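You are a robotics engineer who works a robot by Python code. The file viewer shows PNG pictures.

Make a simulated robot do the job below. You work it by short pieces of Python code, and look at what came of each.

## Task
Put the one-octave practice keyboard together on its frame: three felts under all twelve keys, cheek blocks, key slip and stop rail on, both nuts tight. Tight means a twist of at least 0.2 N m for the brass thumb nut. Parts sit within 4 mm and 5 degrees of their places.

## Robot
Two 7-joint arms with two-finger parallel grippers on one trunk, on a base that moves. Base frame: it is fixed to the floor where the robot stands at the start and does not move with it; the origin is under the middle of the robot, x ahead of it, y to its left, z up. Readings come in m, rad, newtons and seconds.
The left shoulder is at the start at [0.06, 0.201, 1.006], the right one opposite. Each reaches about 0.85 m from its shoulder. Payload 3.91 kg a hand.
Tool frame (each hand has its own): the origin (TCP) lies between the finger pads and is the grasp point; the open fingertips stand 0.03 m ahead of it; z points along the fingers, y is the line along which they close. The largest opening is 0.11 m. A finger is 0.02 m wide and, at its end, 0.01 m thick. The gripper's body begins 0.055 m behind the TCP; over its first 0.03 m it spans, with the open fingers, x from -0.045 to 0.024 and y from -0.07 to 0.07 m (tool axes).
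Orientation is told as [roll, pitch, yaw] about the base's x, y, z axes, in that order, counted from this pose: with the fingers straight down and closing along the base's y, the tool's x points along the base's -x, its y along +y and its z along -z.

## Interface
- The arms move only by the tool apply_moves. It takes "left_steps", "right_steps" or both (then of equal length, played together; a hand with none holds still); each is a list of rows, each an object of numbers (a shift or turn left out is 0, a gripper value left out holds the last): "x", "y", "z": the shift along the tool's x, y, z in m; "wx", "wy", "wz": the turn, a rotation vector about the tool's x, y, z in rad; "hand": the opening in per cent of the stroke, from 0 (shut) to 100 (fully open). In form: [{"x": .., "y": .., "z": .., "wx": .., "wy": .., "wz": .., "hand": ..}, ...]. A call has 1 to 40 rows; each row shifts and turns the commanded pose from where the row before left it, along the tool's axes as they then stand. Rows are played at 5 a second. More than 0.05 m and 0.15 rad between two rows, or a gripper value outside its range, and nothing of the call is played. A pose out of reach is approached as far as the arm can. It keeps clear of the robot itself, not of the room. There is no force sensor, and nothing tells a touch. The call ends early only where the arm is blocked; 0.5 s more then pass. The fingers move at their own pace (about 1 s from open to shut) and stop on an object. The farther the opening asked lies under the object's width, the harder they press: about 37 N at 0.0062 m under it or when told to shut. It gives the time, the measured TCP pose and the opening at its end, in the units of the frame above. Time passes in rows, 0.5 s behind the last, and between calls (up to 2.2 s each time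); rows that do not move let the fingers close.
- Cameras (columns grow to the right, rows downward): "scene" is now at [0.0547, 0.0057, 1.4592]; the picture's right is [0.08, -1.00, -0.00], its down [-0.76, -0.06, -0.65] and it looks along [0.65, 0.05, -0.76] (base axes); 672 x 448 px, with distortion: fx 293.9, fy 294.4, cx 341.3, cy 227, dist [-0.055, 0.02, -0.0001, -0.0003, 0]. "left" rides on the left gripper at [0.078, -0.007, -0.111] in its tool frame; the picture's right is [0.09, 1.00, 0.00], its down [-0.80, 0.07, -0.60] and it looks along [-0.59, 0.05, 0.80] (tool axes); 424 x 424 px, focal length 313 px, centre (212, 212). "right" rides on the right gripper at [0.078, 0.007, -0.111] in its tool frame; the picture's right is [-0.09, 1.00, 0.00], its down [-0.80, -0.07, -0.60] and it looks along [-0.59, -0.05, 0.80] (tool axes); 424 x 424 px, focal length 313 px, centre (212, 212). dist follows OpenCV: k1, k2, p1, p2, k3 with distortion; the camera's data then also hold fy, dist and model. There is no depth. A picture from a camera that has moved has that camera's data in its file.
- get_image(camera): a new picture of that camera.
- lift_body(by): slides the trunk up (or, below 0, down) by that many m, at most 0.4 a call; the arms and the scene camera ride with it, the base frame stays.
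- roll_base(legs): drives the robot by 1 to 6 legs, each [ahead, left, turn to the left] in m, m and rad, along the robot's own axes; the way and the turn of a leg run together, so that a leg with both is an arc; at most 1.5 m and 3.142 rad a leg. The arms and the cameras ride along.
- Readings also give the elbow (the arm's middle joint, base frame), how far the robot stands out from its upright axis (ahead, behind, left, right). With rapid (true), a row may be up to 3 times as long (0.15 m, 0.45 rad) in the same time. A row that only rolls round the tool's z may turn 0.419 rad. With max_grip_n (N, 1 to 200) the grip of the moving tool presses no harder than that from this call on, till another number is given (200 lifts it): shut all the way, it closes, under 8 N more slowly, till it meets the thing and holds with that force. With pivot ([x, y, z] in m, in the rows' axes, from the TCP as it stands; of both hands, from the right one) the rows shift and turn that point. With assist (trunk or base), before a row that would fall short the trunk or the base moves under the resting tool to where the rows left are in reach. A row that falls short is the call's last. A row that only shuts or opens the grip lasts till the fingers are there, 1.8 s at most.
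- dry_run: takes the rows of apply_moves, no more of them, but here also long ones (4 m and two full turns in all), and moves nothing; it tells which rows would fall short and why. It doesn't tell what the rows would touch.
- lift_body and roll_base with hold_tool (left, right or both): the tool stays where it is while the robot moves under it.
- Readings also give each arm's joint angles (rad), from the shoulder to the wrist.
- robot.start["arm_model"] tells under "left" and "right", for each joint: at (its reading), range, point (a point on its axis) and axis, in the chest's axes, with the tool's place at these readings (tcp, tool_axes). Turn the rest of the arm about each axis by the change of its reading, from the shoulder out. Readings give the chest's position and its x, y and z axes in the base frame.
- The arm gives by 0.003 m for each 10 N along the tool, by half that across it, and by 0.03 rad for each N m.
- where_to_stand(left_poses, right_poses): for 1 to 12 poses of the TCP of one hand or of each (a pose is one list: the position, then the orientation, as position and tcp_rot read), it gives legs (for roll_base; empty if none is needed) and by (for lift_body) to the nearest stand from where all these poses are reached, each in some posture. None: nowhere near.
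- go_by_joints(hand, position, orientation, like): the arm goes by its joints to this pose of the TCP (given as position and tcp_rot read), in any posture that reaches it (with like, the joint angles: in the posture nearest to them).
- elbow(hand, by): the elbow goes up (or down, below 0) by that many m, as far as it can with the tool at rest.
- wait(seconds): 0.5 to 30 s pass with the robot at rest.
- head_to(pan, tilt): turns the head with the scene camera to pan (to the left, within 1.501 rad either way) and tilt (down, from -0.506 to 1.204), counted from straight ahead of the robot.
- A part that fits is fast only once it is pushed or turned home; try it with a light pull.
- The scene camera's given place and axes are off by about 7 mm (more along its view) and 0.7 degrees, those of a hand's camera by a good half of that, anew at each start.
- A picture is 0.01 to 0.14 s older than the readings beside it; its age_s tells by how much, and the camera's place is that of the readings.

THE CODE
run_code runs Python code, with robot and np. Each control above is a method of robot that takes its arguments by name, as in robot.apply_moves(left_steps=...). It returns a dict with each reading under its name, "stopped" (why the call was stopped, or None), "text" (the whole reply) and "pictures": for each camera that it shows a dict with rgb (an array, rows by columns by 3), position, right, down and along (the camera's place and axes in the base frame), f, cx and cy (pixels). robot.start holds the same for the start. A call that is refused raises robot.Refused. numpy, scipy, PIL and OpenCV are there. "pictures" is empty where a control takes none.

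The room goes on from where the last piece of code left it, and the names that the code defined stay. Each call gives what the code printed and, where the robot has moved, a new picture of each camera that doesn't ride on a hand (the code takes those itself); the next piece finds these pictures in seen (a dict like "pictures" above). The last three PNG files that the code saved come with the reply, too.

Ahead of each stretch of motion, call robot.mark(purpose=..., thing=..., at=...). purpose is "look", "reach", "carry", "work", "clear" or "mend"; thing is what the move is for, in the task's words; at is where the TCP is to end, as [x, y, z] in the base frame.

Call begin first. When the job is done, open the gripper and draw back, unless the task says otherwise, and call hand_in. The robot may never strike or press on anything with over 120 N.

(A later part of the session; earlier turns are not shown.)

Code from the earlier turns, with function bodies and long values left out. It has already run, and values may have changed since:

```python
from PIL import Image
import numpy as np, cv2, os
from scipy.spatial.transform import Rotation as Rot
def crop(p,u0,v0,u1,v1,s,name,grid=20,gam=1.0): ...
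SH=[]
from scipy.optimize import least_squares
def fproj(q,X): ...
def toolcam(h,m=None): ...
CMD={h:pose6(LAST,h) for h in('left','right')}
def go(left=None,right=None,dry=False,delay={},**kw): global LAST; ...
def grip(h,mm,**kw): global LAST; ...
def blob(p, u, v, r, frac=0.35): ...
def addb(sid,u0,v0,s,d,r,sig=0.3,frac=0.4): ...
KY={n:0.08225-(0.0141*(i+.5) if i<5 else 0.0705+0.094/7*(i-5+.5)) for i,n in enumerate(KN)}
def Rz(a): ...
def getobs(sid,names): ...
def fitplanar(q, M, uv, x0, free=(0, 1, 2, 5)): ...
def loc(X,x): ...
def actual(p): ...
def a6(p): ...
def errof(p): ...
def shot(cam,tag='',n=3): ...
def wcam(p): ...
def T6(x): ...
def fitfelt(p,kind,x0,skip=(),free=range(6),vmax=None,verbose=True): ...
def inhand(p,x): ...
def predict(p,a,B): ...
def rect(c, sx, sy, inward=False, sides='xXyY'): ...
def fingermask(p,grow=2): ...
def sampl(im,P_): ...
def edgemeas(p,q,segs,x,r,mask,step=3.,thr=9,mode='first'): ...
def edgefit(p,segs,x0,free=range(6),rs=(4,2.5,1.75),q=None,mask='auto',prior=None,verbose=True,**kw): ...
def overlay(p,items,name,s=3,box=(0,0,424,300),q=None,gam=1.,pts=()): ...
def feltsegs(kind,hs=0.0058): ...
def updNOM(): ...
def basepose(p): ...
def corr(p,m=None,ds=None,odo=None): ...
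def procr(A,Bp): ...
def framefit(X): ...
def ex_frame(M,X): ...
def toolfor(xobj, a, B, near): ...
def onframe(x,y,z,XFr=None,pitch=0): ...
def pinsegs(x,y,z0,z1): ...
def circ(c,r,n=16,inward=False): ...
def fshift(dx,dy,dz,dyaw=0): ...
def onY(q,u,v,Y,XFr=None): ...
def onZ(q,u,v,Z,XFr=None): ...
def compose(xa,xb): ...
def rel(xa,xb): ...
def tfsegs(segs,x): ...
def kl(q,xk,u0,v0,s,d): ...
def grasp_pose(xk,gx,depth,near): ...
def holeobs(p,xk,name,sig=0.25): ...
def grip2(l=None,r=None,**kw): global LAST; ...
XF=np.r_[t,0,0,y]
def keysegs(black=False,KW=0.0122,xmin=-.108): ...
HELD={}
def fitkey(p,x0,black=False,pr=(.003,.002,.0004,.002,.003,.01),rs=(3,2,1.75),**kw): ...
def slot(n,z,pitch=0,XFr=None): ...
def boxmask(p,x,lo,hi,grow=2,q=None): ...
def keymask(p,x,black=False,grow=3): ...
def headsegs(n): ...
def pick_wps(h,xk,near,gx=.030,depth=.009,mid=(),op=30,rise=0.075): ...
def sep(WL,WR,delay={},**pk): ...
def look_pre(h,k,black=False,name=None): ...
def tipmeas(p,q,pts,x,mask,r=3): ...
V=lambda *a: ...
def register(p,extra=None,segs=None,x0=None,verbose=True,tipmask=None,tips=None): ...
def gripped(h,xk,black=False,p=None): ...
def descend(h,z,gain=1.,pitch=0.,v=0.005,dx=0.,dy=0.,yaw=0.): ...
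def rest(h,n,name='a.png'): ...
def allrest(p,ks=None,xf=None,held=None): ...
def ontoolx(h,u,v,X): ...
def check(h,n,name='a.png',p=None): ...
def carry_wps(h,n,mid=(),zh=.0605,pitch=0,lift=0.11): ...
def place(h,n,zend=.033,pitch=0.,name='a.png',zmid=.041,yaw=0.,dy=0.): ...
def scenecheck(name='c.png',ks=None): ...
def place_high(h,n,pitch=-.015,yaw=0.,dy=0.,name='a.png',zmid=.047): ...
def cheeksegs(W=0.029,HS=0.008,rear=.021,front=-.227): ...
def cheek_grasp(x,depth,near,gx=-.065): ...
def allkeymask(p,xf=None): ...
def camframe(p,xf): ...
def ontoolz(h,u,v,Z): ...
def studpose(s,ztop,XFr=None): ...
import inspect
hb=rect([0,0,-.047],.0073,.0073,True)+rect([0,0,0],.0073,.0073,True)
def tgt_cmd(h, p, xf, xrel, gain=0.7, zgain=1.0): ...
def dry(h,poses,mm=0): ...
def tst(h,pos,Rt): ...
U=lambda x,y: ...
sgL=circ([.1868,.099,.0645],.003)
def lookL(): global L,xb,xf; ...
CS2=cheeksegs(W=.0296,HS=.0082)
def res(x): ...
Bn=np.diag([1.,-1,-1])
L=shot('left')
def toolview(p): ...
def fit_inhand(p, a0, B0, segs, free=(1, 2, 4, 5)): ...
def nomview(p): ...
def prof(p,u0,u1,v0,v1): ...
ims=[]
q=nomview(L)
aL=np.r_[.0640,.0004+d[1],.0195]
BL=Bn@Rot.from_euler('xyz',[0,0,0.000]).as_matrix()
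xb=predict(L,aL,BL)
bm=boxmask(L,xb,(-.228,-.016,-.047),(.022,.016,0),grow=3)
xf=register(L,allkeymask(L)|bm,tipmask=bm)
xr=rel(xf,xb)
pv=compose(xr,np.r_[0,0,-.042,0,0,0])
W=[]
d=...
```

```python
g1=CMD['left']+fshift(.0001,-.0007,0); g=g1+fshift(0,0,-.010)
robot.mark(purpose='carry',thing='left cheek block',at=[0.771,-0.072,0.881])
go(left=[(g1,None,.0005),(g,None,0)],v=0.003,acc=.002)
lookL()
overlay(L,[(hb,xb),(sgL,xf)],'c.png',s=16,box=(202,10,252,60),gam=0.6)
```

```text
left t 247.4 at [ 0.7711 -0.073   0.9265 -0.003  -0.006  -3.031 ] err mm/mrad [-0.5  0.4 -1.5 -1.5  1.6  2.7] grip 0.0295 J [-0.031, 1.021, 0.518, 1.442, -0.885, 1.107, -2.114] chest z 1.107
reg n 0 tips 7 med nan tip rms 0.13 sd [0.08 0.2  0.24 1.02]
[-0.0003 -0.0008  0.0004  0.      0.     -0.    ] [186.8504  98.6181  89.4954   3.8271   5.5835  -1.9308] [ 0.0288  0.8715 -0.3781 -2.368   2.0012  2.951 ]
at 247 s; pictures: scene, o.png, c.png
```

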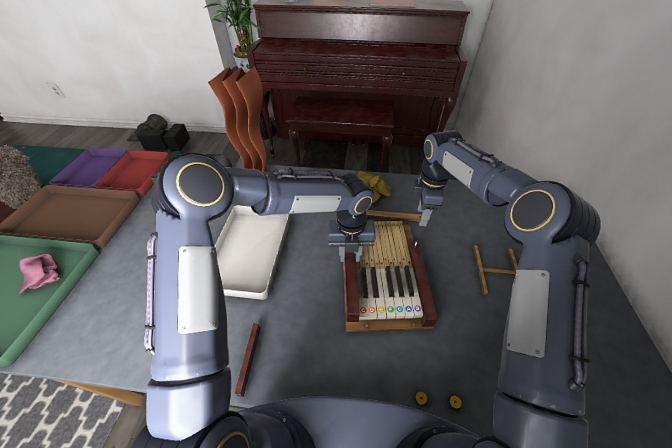

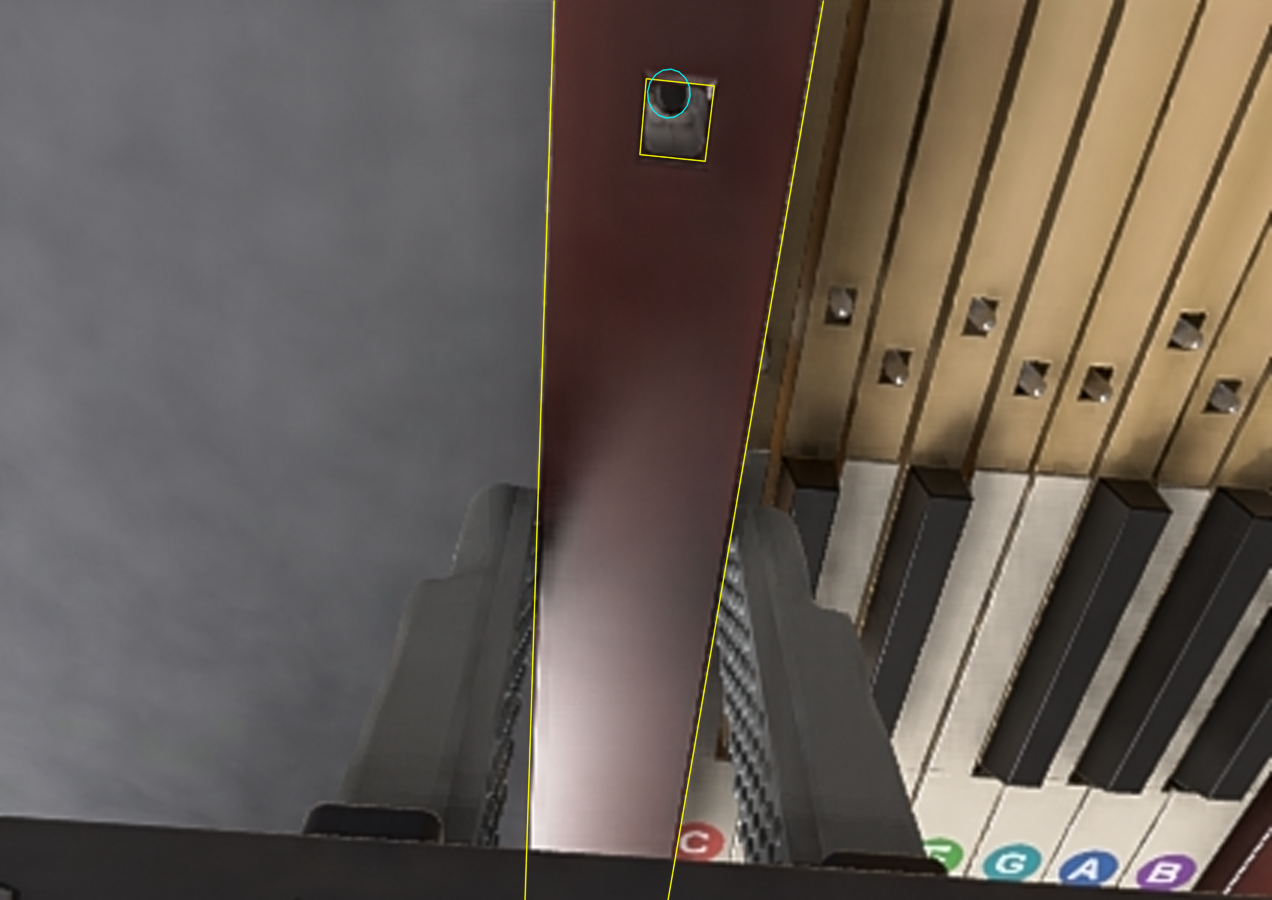

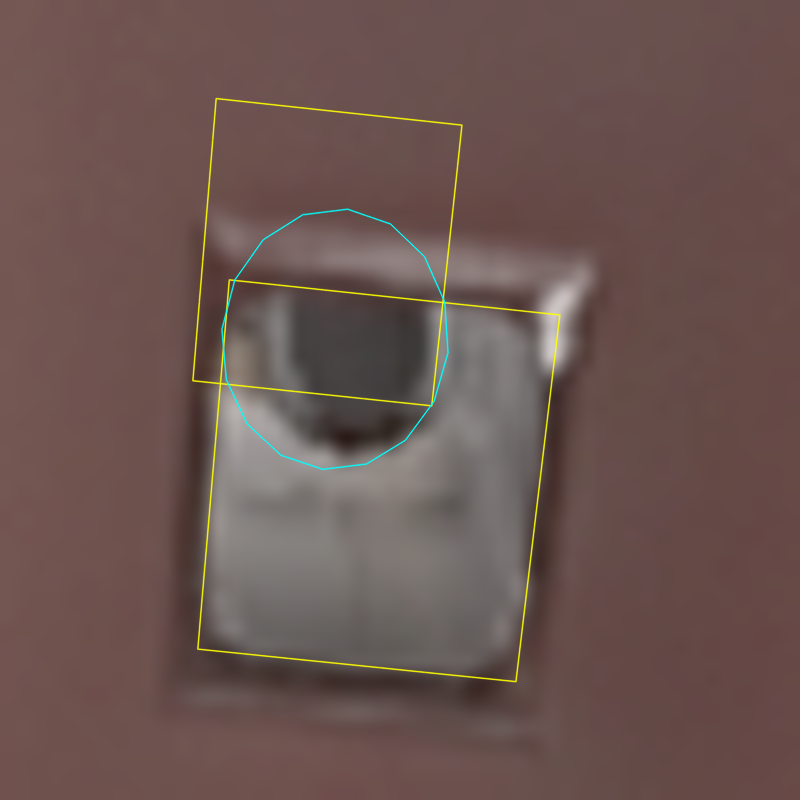

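```python
def slip_px(p0,p1,box):
    u0,v0,u1,v1=box
    A=cv2.cvtColor(p0['rgb'],cv2.COLOR_RGB2GRAY).astype(np.float32); B_=cv2.cvtColor(p1['rgb'],cv2.COLOR_RGB2GRAY).astype(np.float32)
    r=cv2.matchTemplate(B_[max(v0-12,0):v1+12,u0-6:u1+6],A[v0:v1,u0:u1],cv2.TM_CCOEFF_NORMED); j,i=np.unravel_index(r.argmax(),r.shape)
    return i-6,j-(v0-max(v0-12,0)),float(r.max())
Lref=L
g=CMD['left']+fshift(-.0002,-.0001,-.016)
go(left=[(g,None,0)],v=0.005,acc=.003)
lookL(); s_=slip_px(Lref,L,(208,48,240,60)); print(s_)
overlay(L,[(hb,xb),(sgL,xf)],'c.png',s=16,box=(202,10,252,60),gam=0.6)
```

```text
left t 248.7 at [ 0.7695 -0.0721  0.9124 -0.003  -0.004  -3.032 ] err mm/mrad [-1.9  1.4  0.4 -1.5  3.6  1.7] grip 0.0295 J [-0.03, 1.045, 0.503, 1.449, -0.904, 1.073, -2.101] chest z 1.107
reg n 0 tips 5 med nan tip rms 0.12 sd [0.11 0.25 0.31 1.19]
[-0.0013  0.0001  0.0008  0.      0.      0.0004] [186.7887  98.5729  74.5269   3.4892   3.117   -3.0969] [-0.92    2.0388  0.9087 -2.0301  4.4678  2.2604]
(np.int64(0), np.int64(0), 0.9515290856361389)
at 249 s; pictures: scene, o.png, c.png
```

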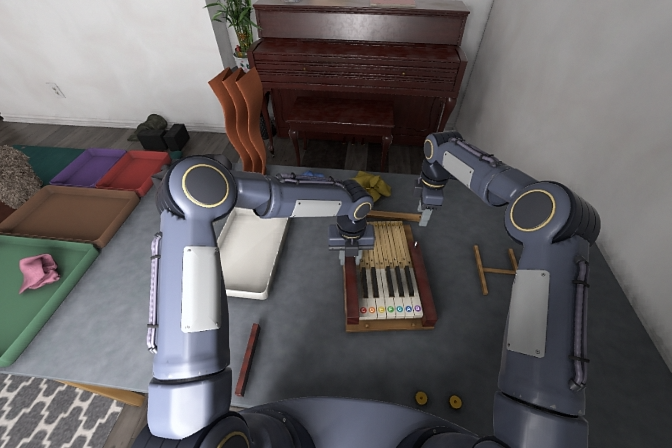

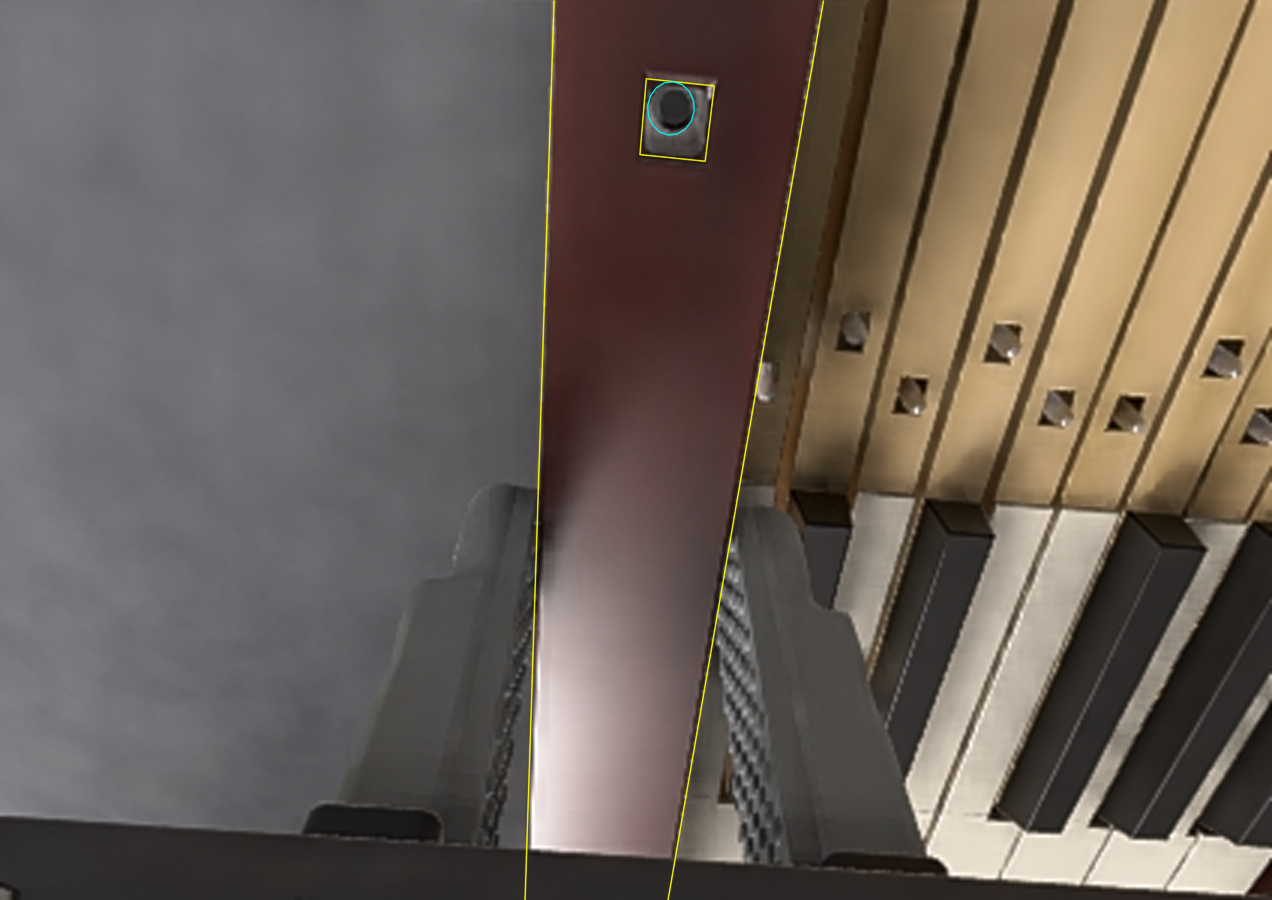

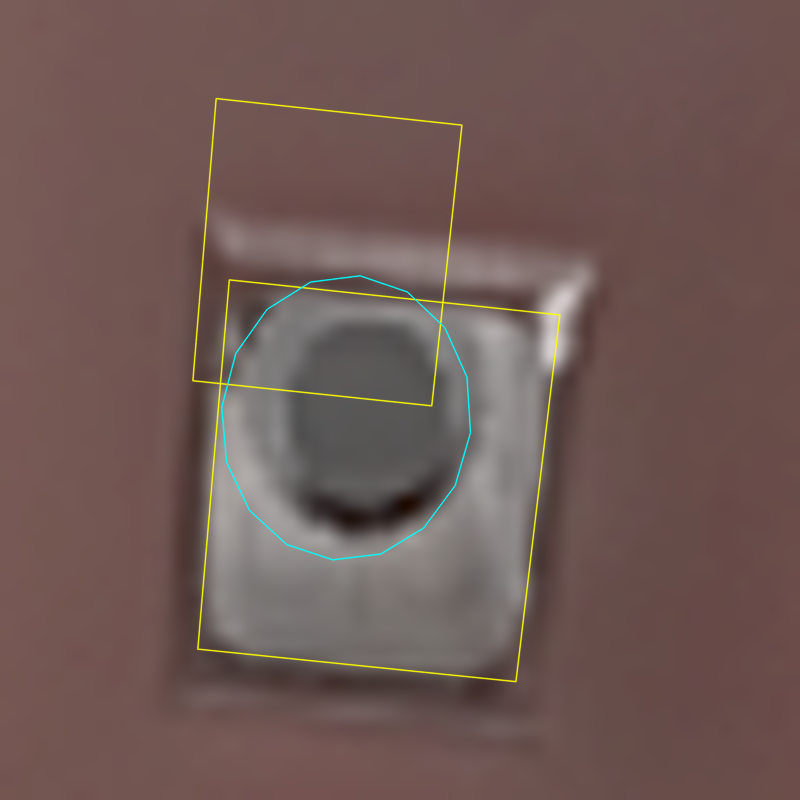

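```python
g=CMD['left']+fshift(-.0001,0,-.0215)
go(left=[(g,None,0)],v=0.006,acc=.003)
lookL(); s_=slip_px(Lref,L,(208,50,240,62)); print(s_)
sc=shot('scene'); crop(sc,320,200,460,340,8,'d.png',gam=0.7)
c_=np.r_[Bn@aL,0,0,0]; xx,_=edgefit(L,CS2[4:10],c_,free=(1,5),q=nomview(L))
```

```text
left t 250.2 at [ 0.7713 -0.0724  0.8927 -0.003  -0.004  -3.03  ] err mm/mrad [-0.   1.1  2.2 -1.5  3.6  3.7] grip 0.0295 J [-0.026, 1.079, 0.482, 1.45, -0.927, 1.033, -2.089] chest z 1.107
reg n 0 tips 5 med nan tip rms 0.12 sd [0.11 0.22 0.26 1.14]
[-0.0003 -0.0003  0.0009  0.      0.     -0.0004] [186.7657  99.0552  53.9013   3.5676   3.8064  -1.828 ] [ 0.1933  1.9436  1.8624 -2.1086  3.7784  2.7028]
(np.int64(6), np.int64(3), 0.4485117495059967)
fit [ 0.064   0.0001 -0.0195  0.      0.      0.0027] n 150 med|e| 0.4 inl 0.64 sd [0.03 0.77]
at 250 s; pictures: scene, o.png, d.png
```

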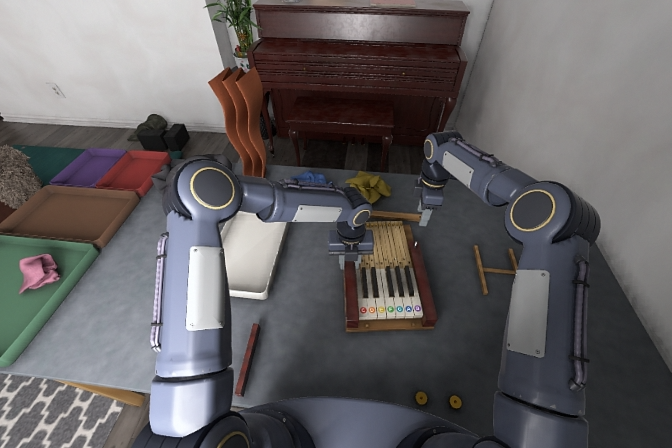

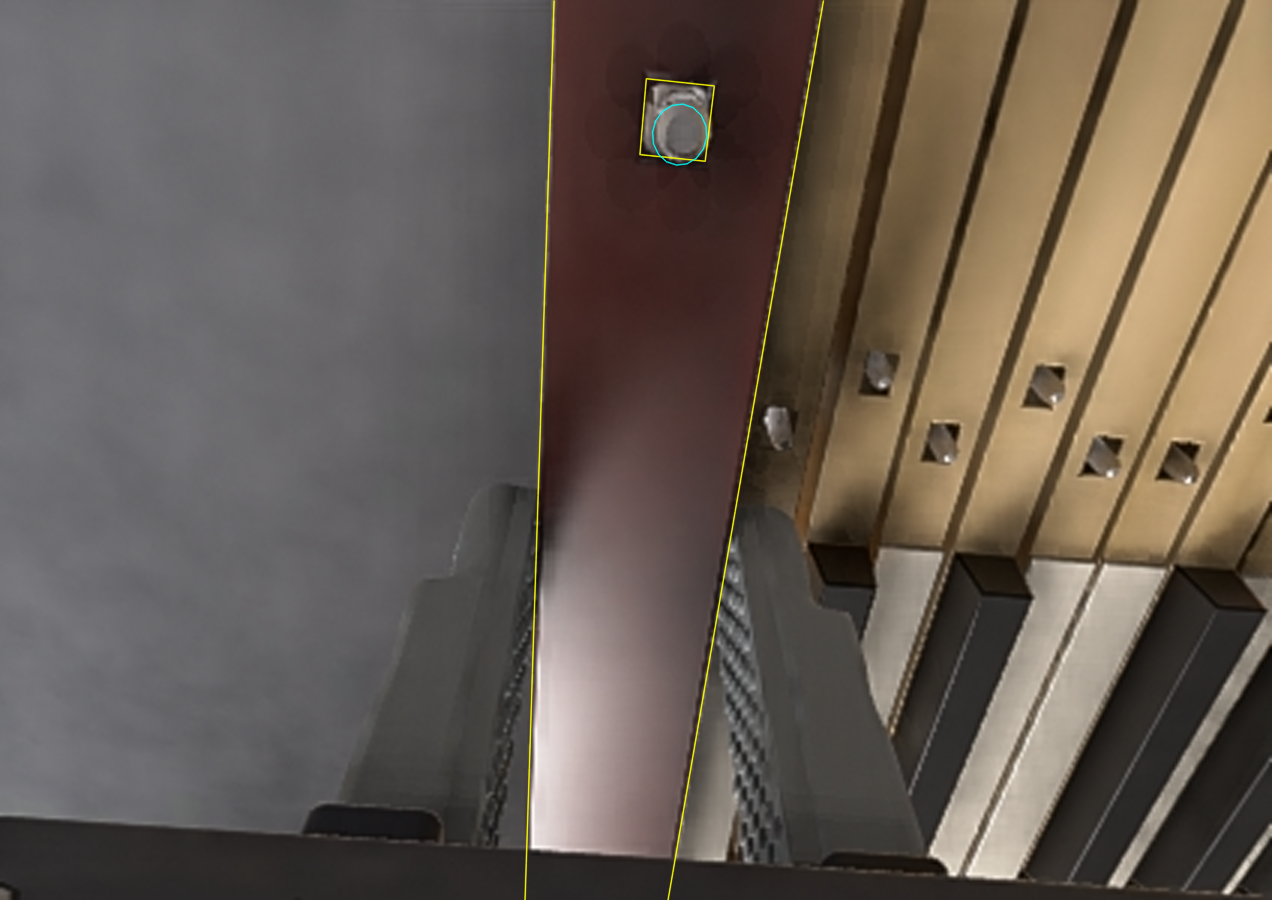

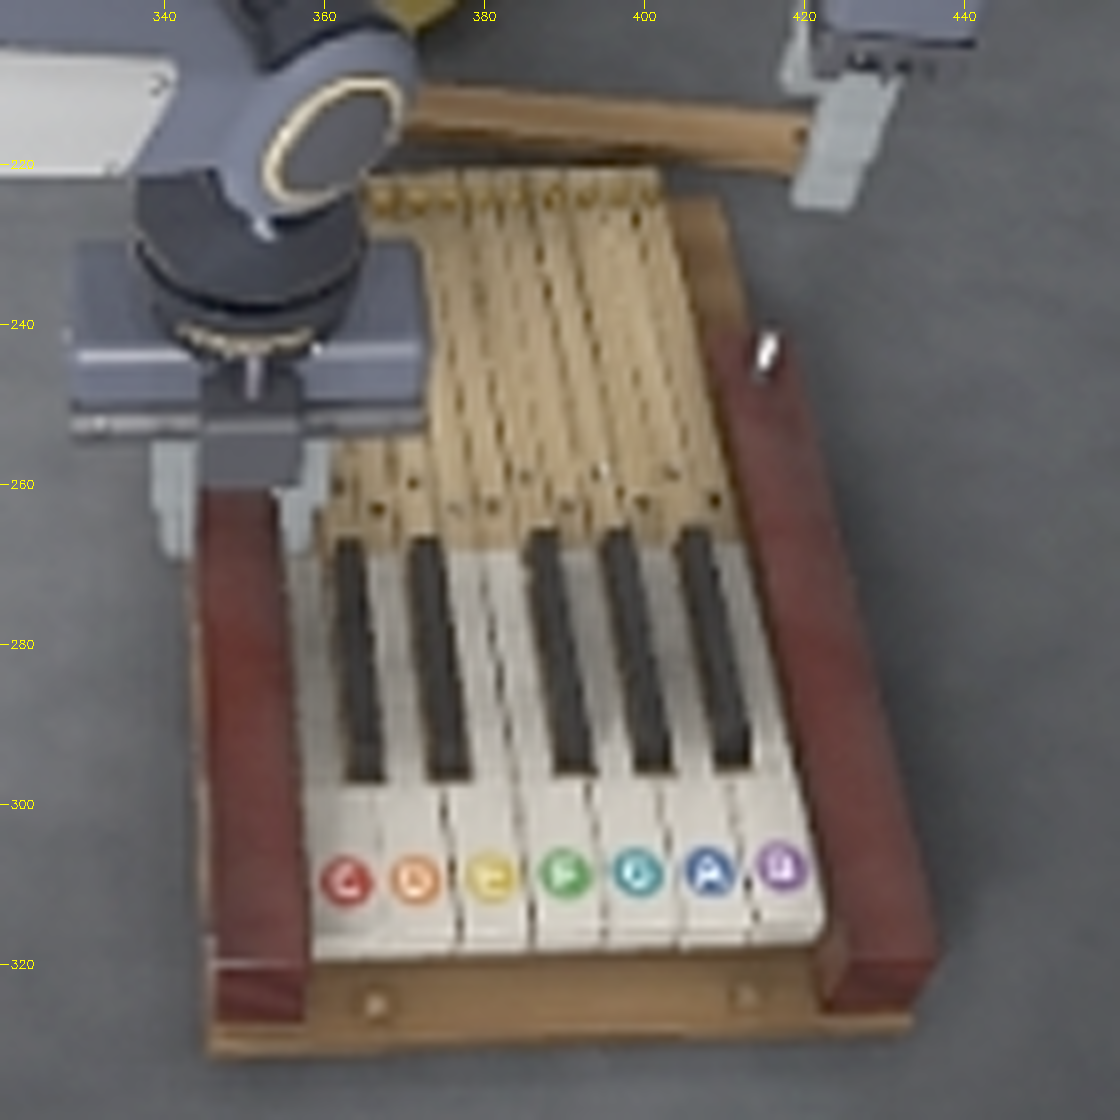

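```python
g=CMD['left']+fshift(0,-.0001,-.012)
go(left=[(g,None,0)],v=0.004,acc=.002)
lookL()
sc=shot('scene'); crop(sc,320,200,460,340,8,'d.png',gam=0.7)
```

```text
left t 251.5 at [ 0.7706 -0.0713  0.8792 -0.001  -0.002  -3.032 ] err mm/mrad [-0.8  2.3  0.7  0.5  5.6  1.7] grip 0.0295 J [-0.024, 1.101, 0.469, 1.45, -0.941, 1.009, -2.082] chest z 1.107
reg n 0 tips 6 med nan tip rms 0.21 sd [0.1  0.21 0.21 1.11]
[-0.0016 -0.0001  0.0003  0.      0.     -0.0006] [186.6332  98.7788  41.7987   1.6292   2.028   -2.9267] [-1.175   1.9719  1.1076 -0.1702  5.5568  1.3967]
at 252 s; pictures: scene, o.png, d.png
```

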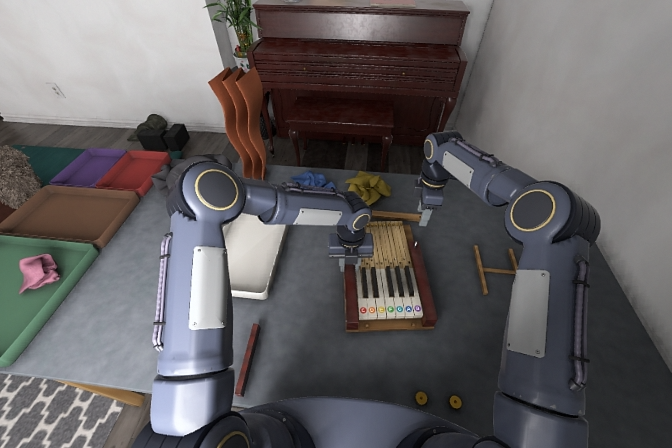

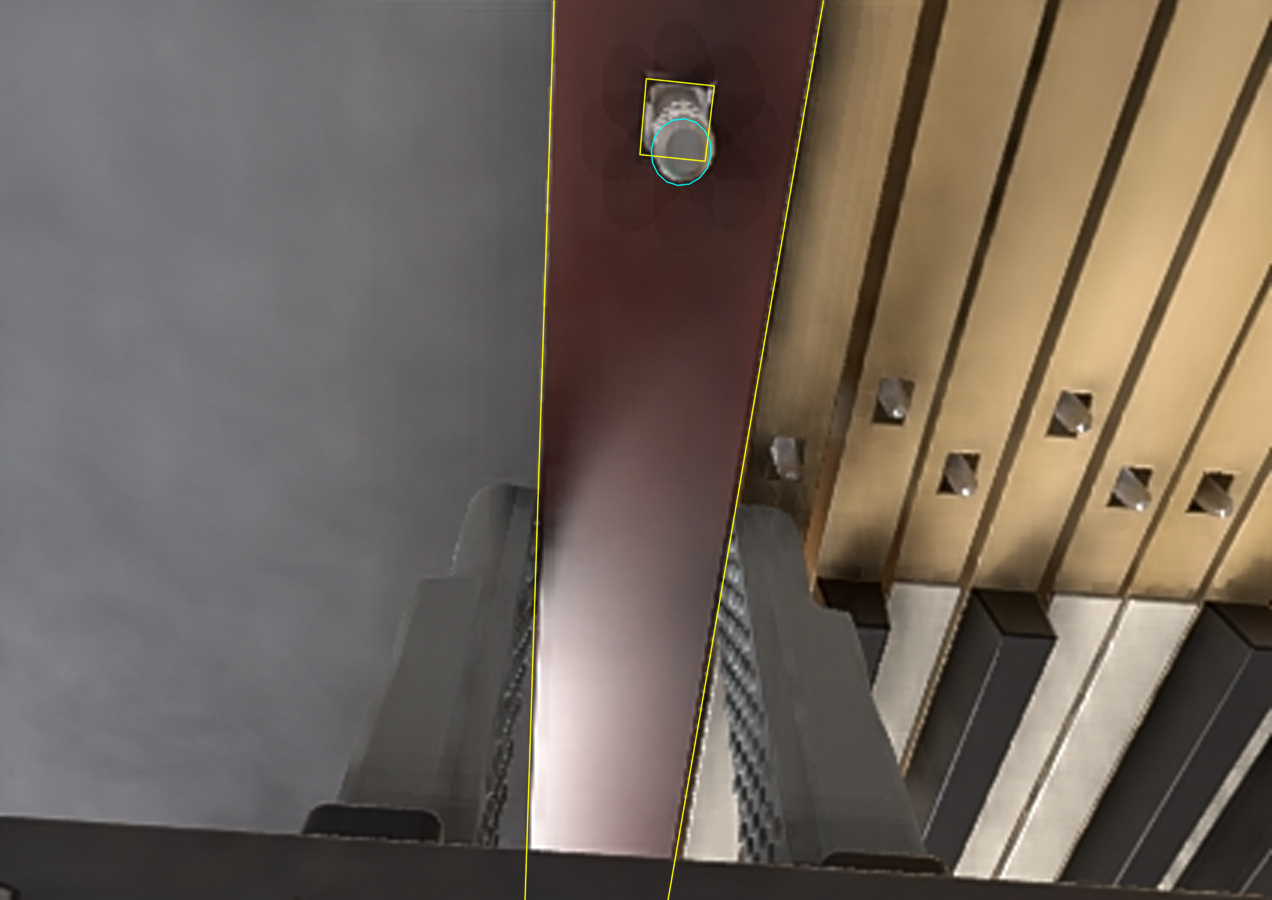

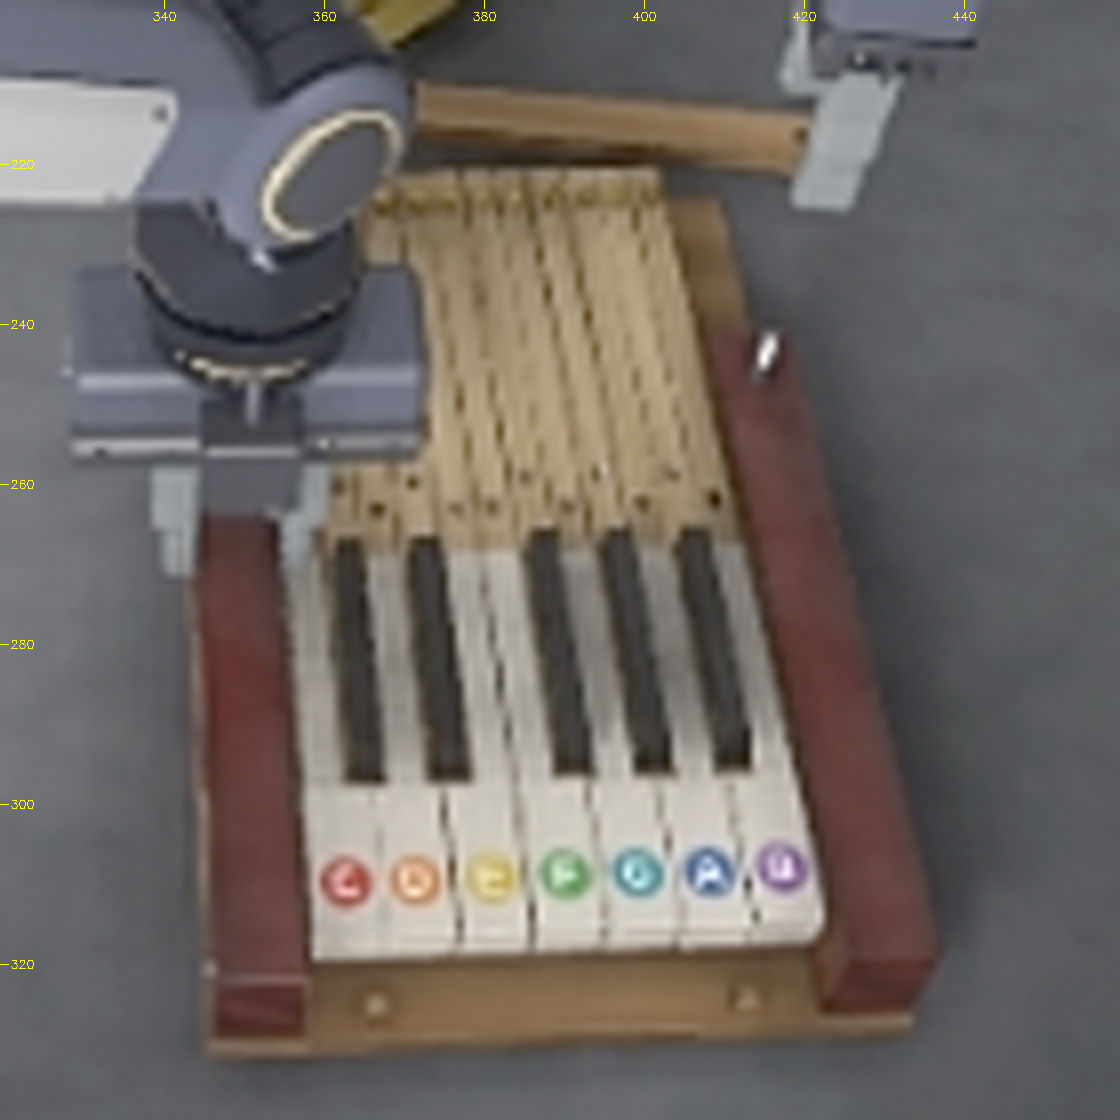

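```python
c0=CMD['left'].copy()
robot.mark(purpose='work',thing='left cheek block',at=[0.7706,-0.0713,0.879])
go(left=[(c0+np.r_[0,0,-.0035,0,0,0],None,0)],v=0.003,acc=.002)
lookL()
if rel(xf,xb)[2]>0.040:
    robot.mark(purpose='clear',thing='left cheek block',at=[0.7706,-0.0713,0.8795])
    go(left=[(c0,None,0)],v=0.006,acc=.006); grip('left',33.5)
L=shot('left'); crop(L,0,0,424,300,3,'c.png')
sc=shot('scene'); crop(sc,320,200,460,340,8,'d.png',gam=0.7)
```

```text
left t 252.3 at [ 0.7716 -0.0724  0.879   0.     -0.001  -3.031 ] err mm/mrad [0.2 1.2 4.  1.5 6.6 2.7] grip 0.0295 J [-0.024, 1.105, 0.468, 1.447, -0.941, 1.009, -2.086] chest z 1.1071
reg n 0 tips 5 med nan tip rms 0.15 sd [0.11 0.23 0.24 1.12]
[-0.      0.0002  0.0011  0.      0.     -0.0005] [186.4395  98.1936  40.5563   1.1042   1.1823  -3.2871] [0.2022 1.7804 4.0307 0.3548 6.4024 1.1569]
left t 252.8 at [ 0.7719 -0.0725  0.879  -0.001  -0.005  -3.034 ] err mm/mrad [ 0.5  1.1  0.5  0.5  2.6 -0.3] grip 0.0295 J [-0.024, 1.105, 0.469, 1.445, -0.937, 1.012, -2.089] chest z 1.1068
left t 253.8 at [ 0.7716 -0.0727  0.8795  0.     -0.009  -3.035 ] err mm/mrad [ 0.2  0.9  1.   1.5 -1.4 -1.3] grip 0.0334 J [-0.023, 1.103, 0.471, 1.445, -0.935, 1.012, -2.091] chest z 1.107
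at 254 s; pictures: scene, o.png, c.png, d.png
```

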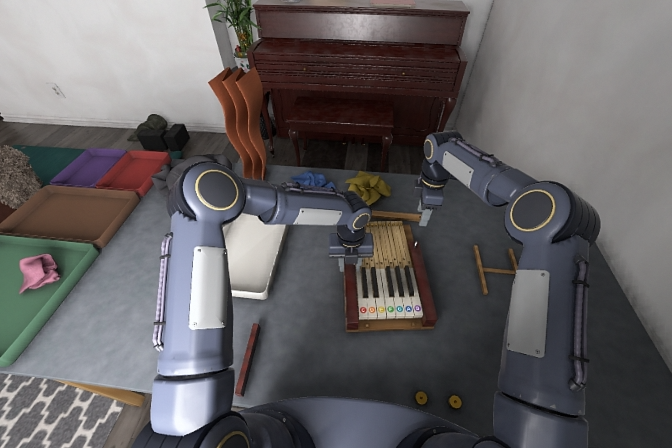

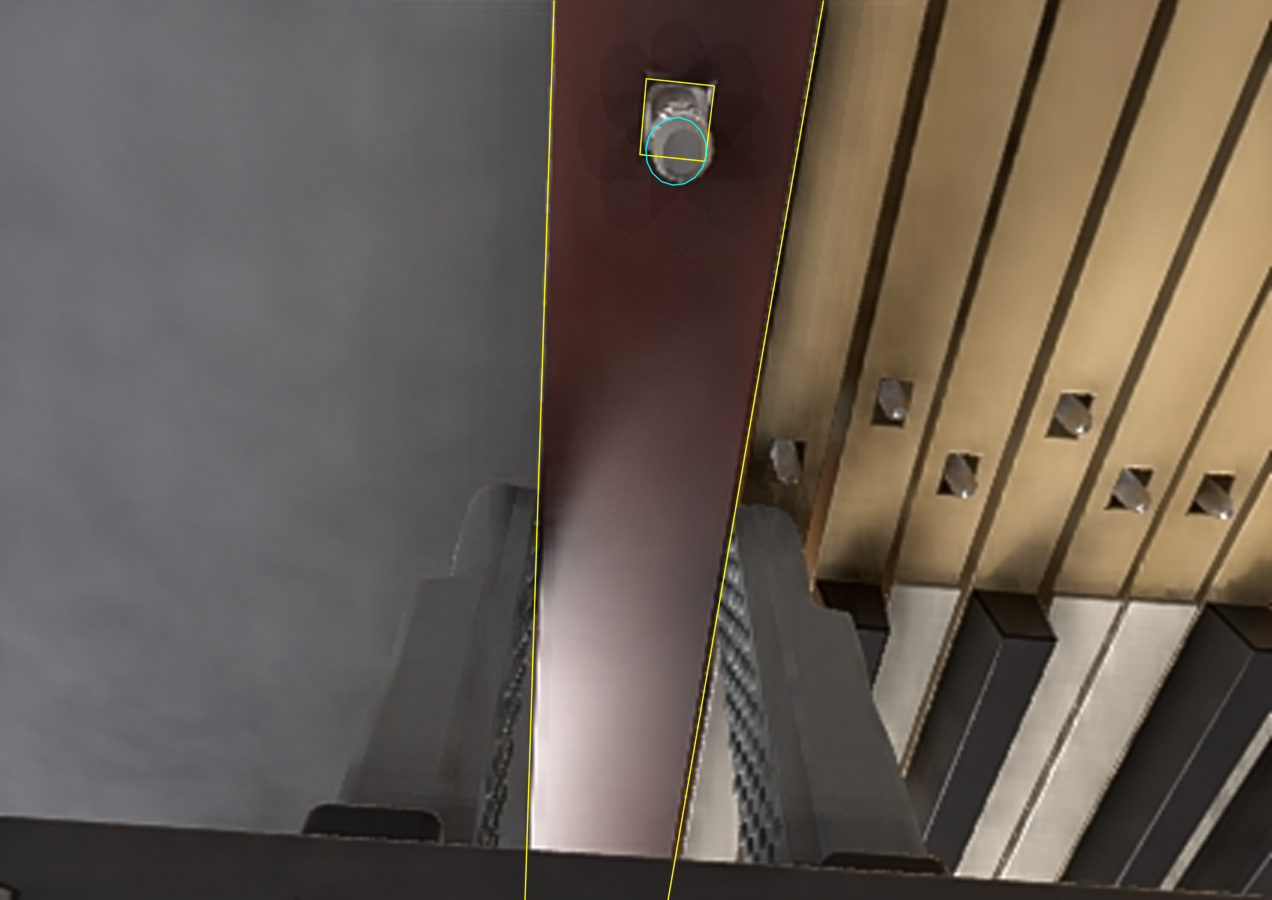

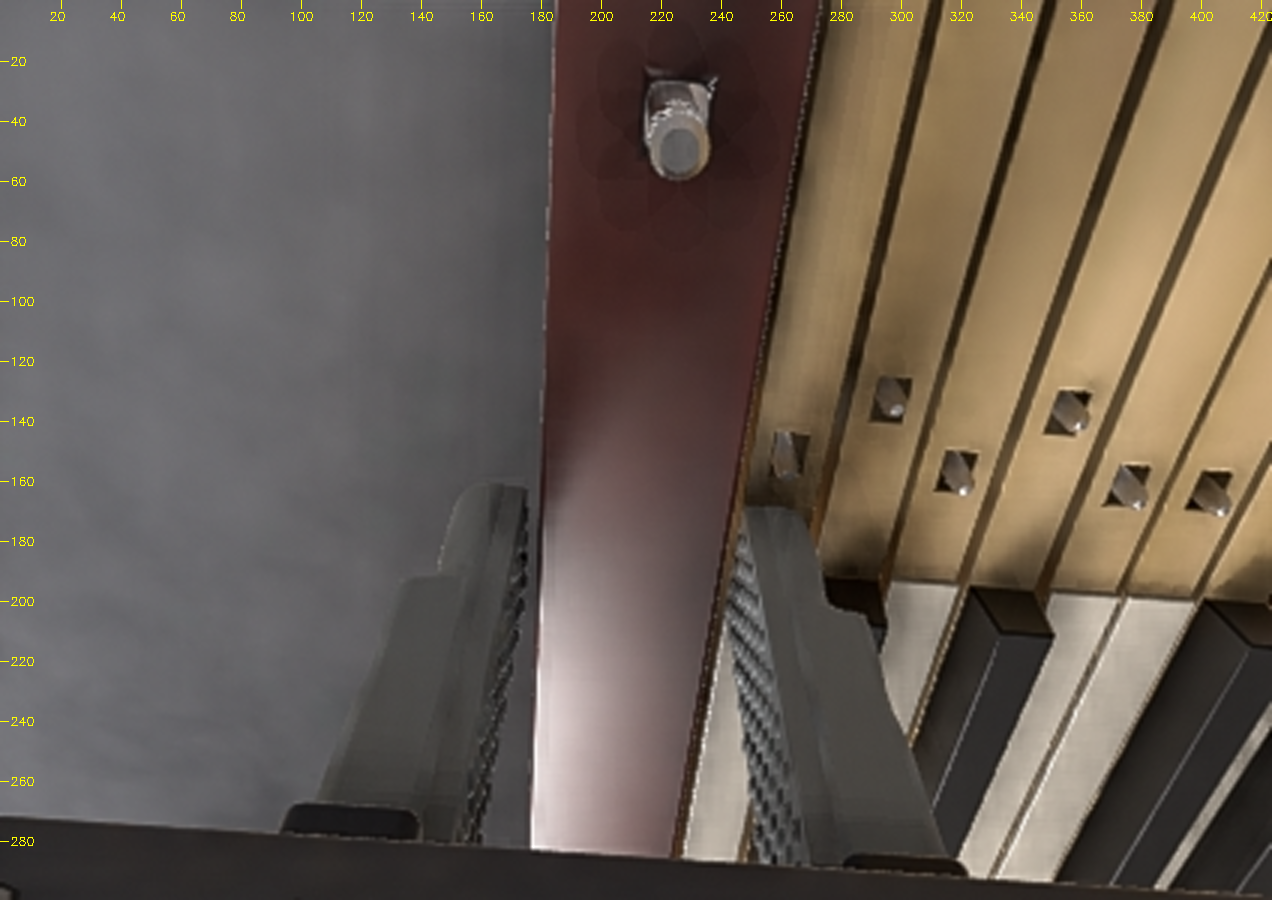

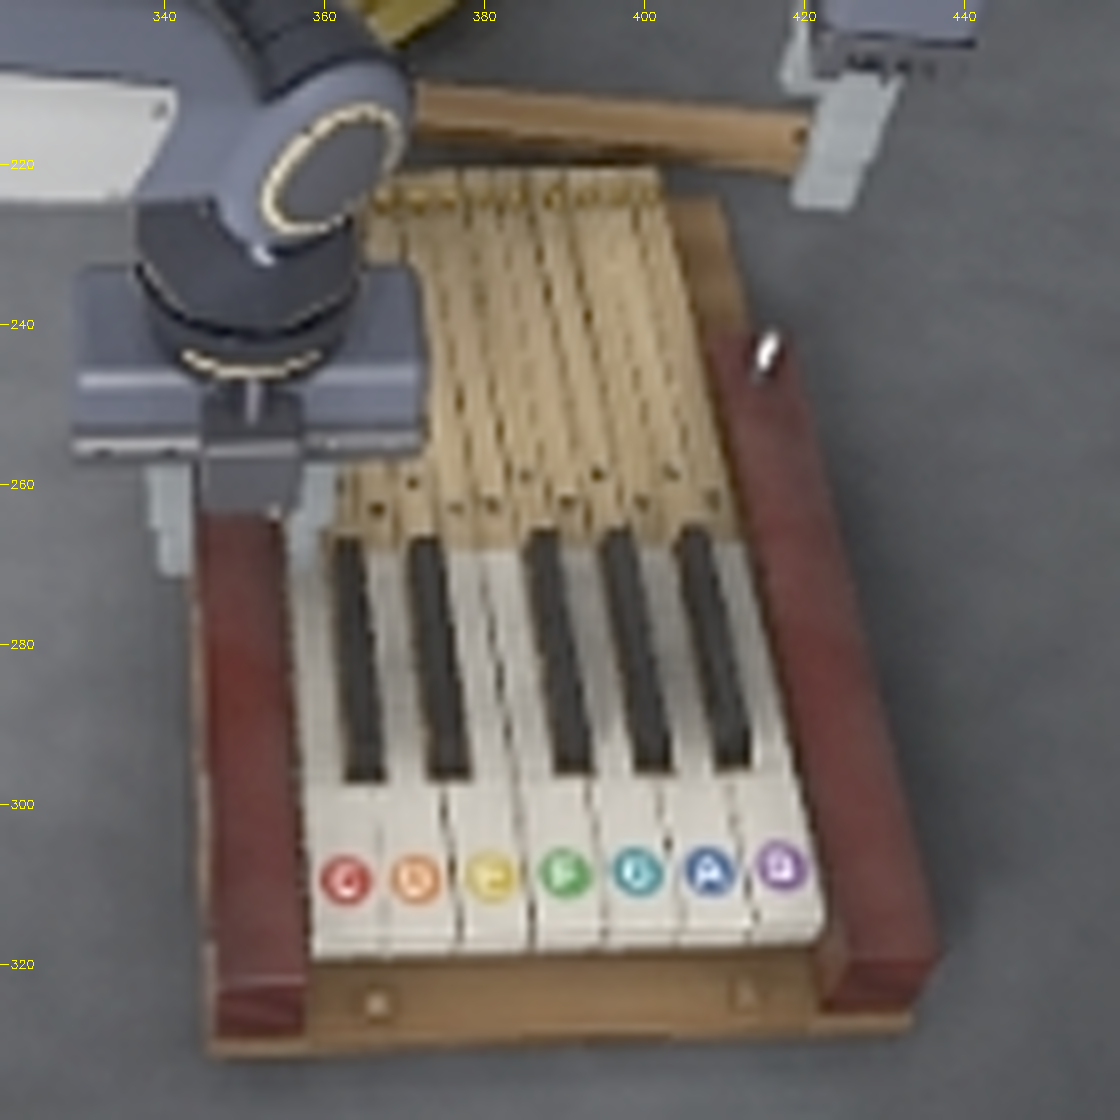

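```python
for sgn in(1,-1):
    X=onframe(-.0333,sgn*.06,0)[:3]
    for i,p in enumerate(SH):
        if p['cam']=='scene': continue
        q=wcam(p); d=(X-q['position'])@q['along']
        if d<0.03: continue
        uv=fproj(q,X)[0]
        if 8<uv[0]<416 and 8<uv[1]<280 and not fingermask(p)[int(uv[1]),int(uv[0])]:
            v_=(X-q['position'])@T6(XF)[1]
            print(sgn,i,p['cam'],uv.round(0),round(d,3),(v_/np.linalg.norm(v_)).round(2))
```

```text
1 2 right [327. 247.] 0.506 [ 0.69  0.21 -0.69]
1 11 right [386. 184.] 0.253 [-0.44  0.49 -0.75]
1 119 right [ 82. 260.] 0.348 [-0.61  0.44 -0.66]
1 120 right [ 82. 260.] 0.348 [-0.61  0.44 -0.66]
1 122 right [ 76. 271.] 0.336 [-0.63  0.45 -0.63]
1 133 left [232. 256.] 0.339 [-0.68 -0.14 -0.72]
1 135 left [235. 267.] 0.324 [-0.71 -0.14 -0.69]
1 144 left [235. 266.] 0.325 [-0.71 -0.13 -0.69]
1 145 left [235. 275.] 0.316 [-0.73 -0.13 -0.67]
-1 2 right [253. 258.] 0.52 [ 0.71 -0.02 -0.71]
-1 5 right [338.  99.] 0.367 [ 0.33  0.29 -0.9 ]
-1 12 right [327.  27.] 0.138 [-0.3   0.12 -0.95]
-1 13 right [339.  32.] 0.123 [-0.32  0.14 -0.94]
-1 14 right [343.  31.] 0.121 [-0.33  0.13 -0.94]
-1 119 right [189. 252.] 0.341 [-0.67  0.14 -0.73]
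-1 120 right [189. 252.] 0.341 [-0.67  0.14 -0.73]
-1 122 right [187. 263.] 0.329 [-0.7   0.15 -0.7 ]
-1 133 left [340. 264.] 0.347 [-0.62 -0.44 -0.65]
-1 135 left [347. 274.] 0.331 [-0.64 -0.45 -0.63]
-1 144 left [348. 274.] 0.331 [-0.64 -0.45 -0.62]
at 254 s; pictures: none, as the robot has not moved
```

```python
def zoomat(p,u,v,r,s,gam=1.0):
    u=int(u);v=int(v); im=np.pad(p['rgb'],((r,r),(r,r),(0,0)))[v:v+2*r,u:u+2*r]
    im=(255*(im/255.)**gam).astype(np.uint8); return cv2.resize(im,None,fx=s,fy=s,interpolation=cv2.INTER_CUBIC)
Image.fromarray(np.vstack([np.hstack([zoomat(SH[12],327,27,26,12),zoomat(SH[14],343,31,26,12)]),np.hstack([zoomat(SH[11],386,184,13,24),zoomat(SH[5],338,99,13,24)])])).save('c.png')
crop(SH[12],0,0,424,300,3,'d.png')
```

```text
at 254 s; pictures: c.png, d.png
```

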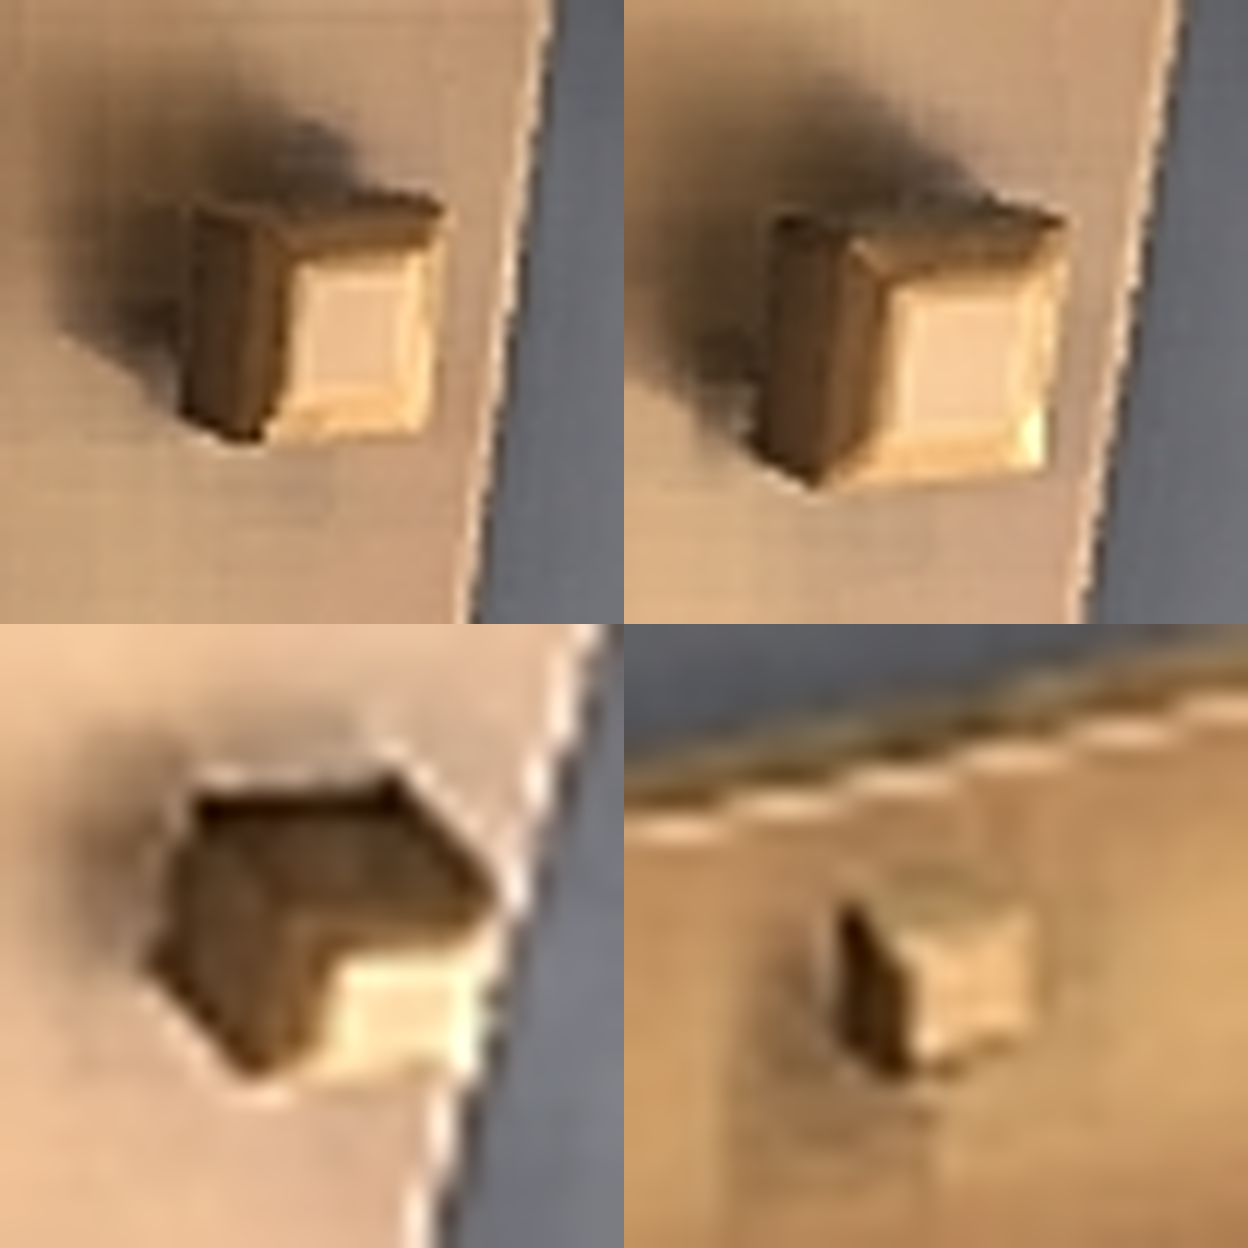

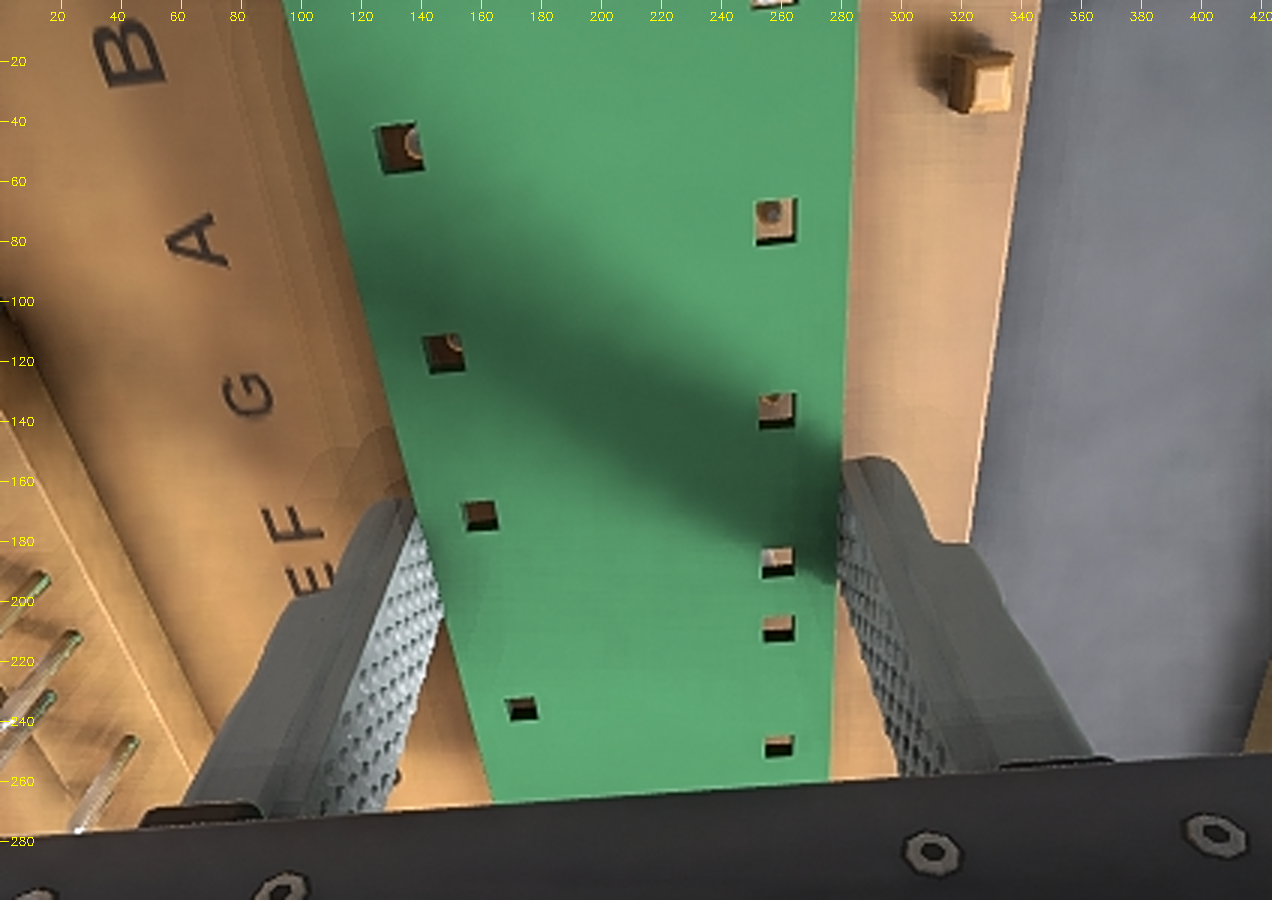

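```python
def pz(u,v,r,s,x,y,ox=0,oy=0): return (int(u)-r+(x-ox)/s-.5,int(v)-r+(y-oy)/s-.5)
def dowel_fit(p,pts,sgn):
    q=camframe(p,XF)
    def res(a):
        cx,cy,w,wt,h1,h2=a; o=[]
        for (sx,sy,lv),uv in pts:
            ww,z={'b':(w,-.005),'m':(w,h1),'t':(wt,h2)}[lv]
            o+=list(fproj(q,np.array([[cx+sx*ww/2,cy+sy*ww/2,z]]))[0]-uv)
        return np.array(o)
    s=least_squares(res,[-.0333,sgn*.06,.006,.004,.001,.003],x_scale=.001); print(s.x*1000,np.abs(s.fun).max().round(2))
Z=lambda x,y:pz(343,31,26,12,x,y,624,0)
dowel_fit(SH[14],[((1,-1,'b'),Z(772,213)),((1,1,'b'),Z(754,450)),((1,1,'m'),Z(820,490)),((-1,1,'m'),Z(1046,467)),((-1,-1,'m'),Z(1066,217)),((1,-1,'m'),Z(848,236)),((1,-1,'t'),Z(890,285)),((-1,-1,'t'),Z(1032,270)),((-1,1,'t'),Z(1020,433)),((1,1,'t'),Z(875,447))],-1)
Z=lambda x,y:pz(386,184,13,24,x,y,0,624)
dowel_fit(SH[11],[((1,-1,'b'),Z(195,797)),((1,1,'b'),Z(142,968)),((-1,-1,'b'),Z(395,775)),((1,1,'m'),Z(255,1085)),((-1,-1,'m'),Z(500,895)),((1,-1,'m'),Z(300,917)),((1,-1,'t'),Z(345,965)),((-1,1,'t'),Z(465,1060))],1)
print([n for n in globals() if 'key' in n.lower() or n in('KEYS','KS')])
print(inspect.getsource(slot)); print(KY)
```

```text
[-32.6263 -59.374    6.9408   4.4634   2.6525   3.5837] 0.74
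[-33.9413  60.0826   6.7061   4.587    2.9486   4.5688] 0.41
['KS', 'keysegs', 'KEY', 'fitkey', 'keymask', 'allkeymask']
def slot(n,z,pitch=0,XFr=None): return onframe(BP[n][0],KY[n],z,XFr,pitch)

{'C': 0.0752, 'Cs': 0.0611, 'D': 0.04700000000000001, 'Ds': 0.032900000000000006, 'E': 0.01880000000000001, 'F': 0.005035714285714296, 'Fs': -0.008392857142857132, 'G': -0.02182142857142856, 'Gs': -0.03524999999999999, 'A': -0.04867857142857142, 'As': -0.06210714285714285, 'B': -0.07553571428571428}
at 254 s; pictures: none, as the robot has not moved
```

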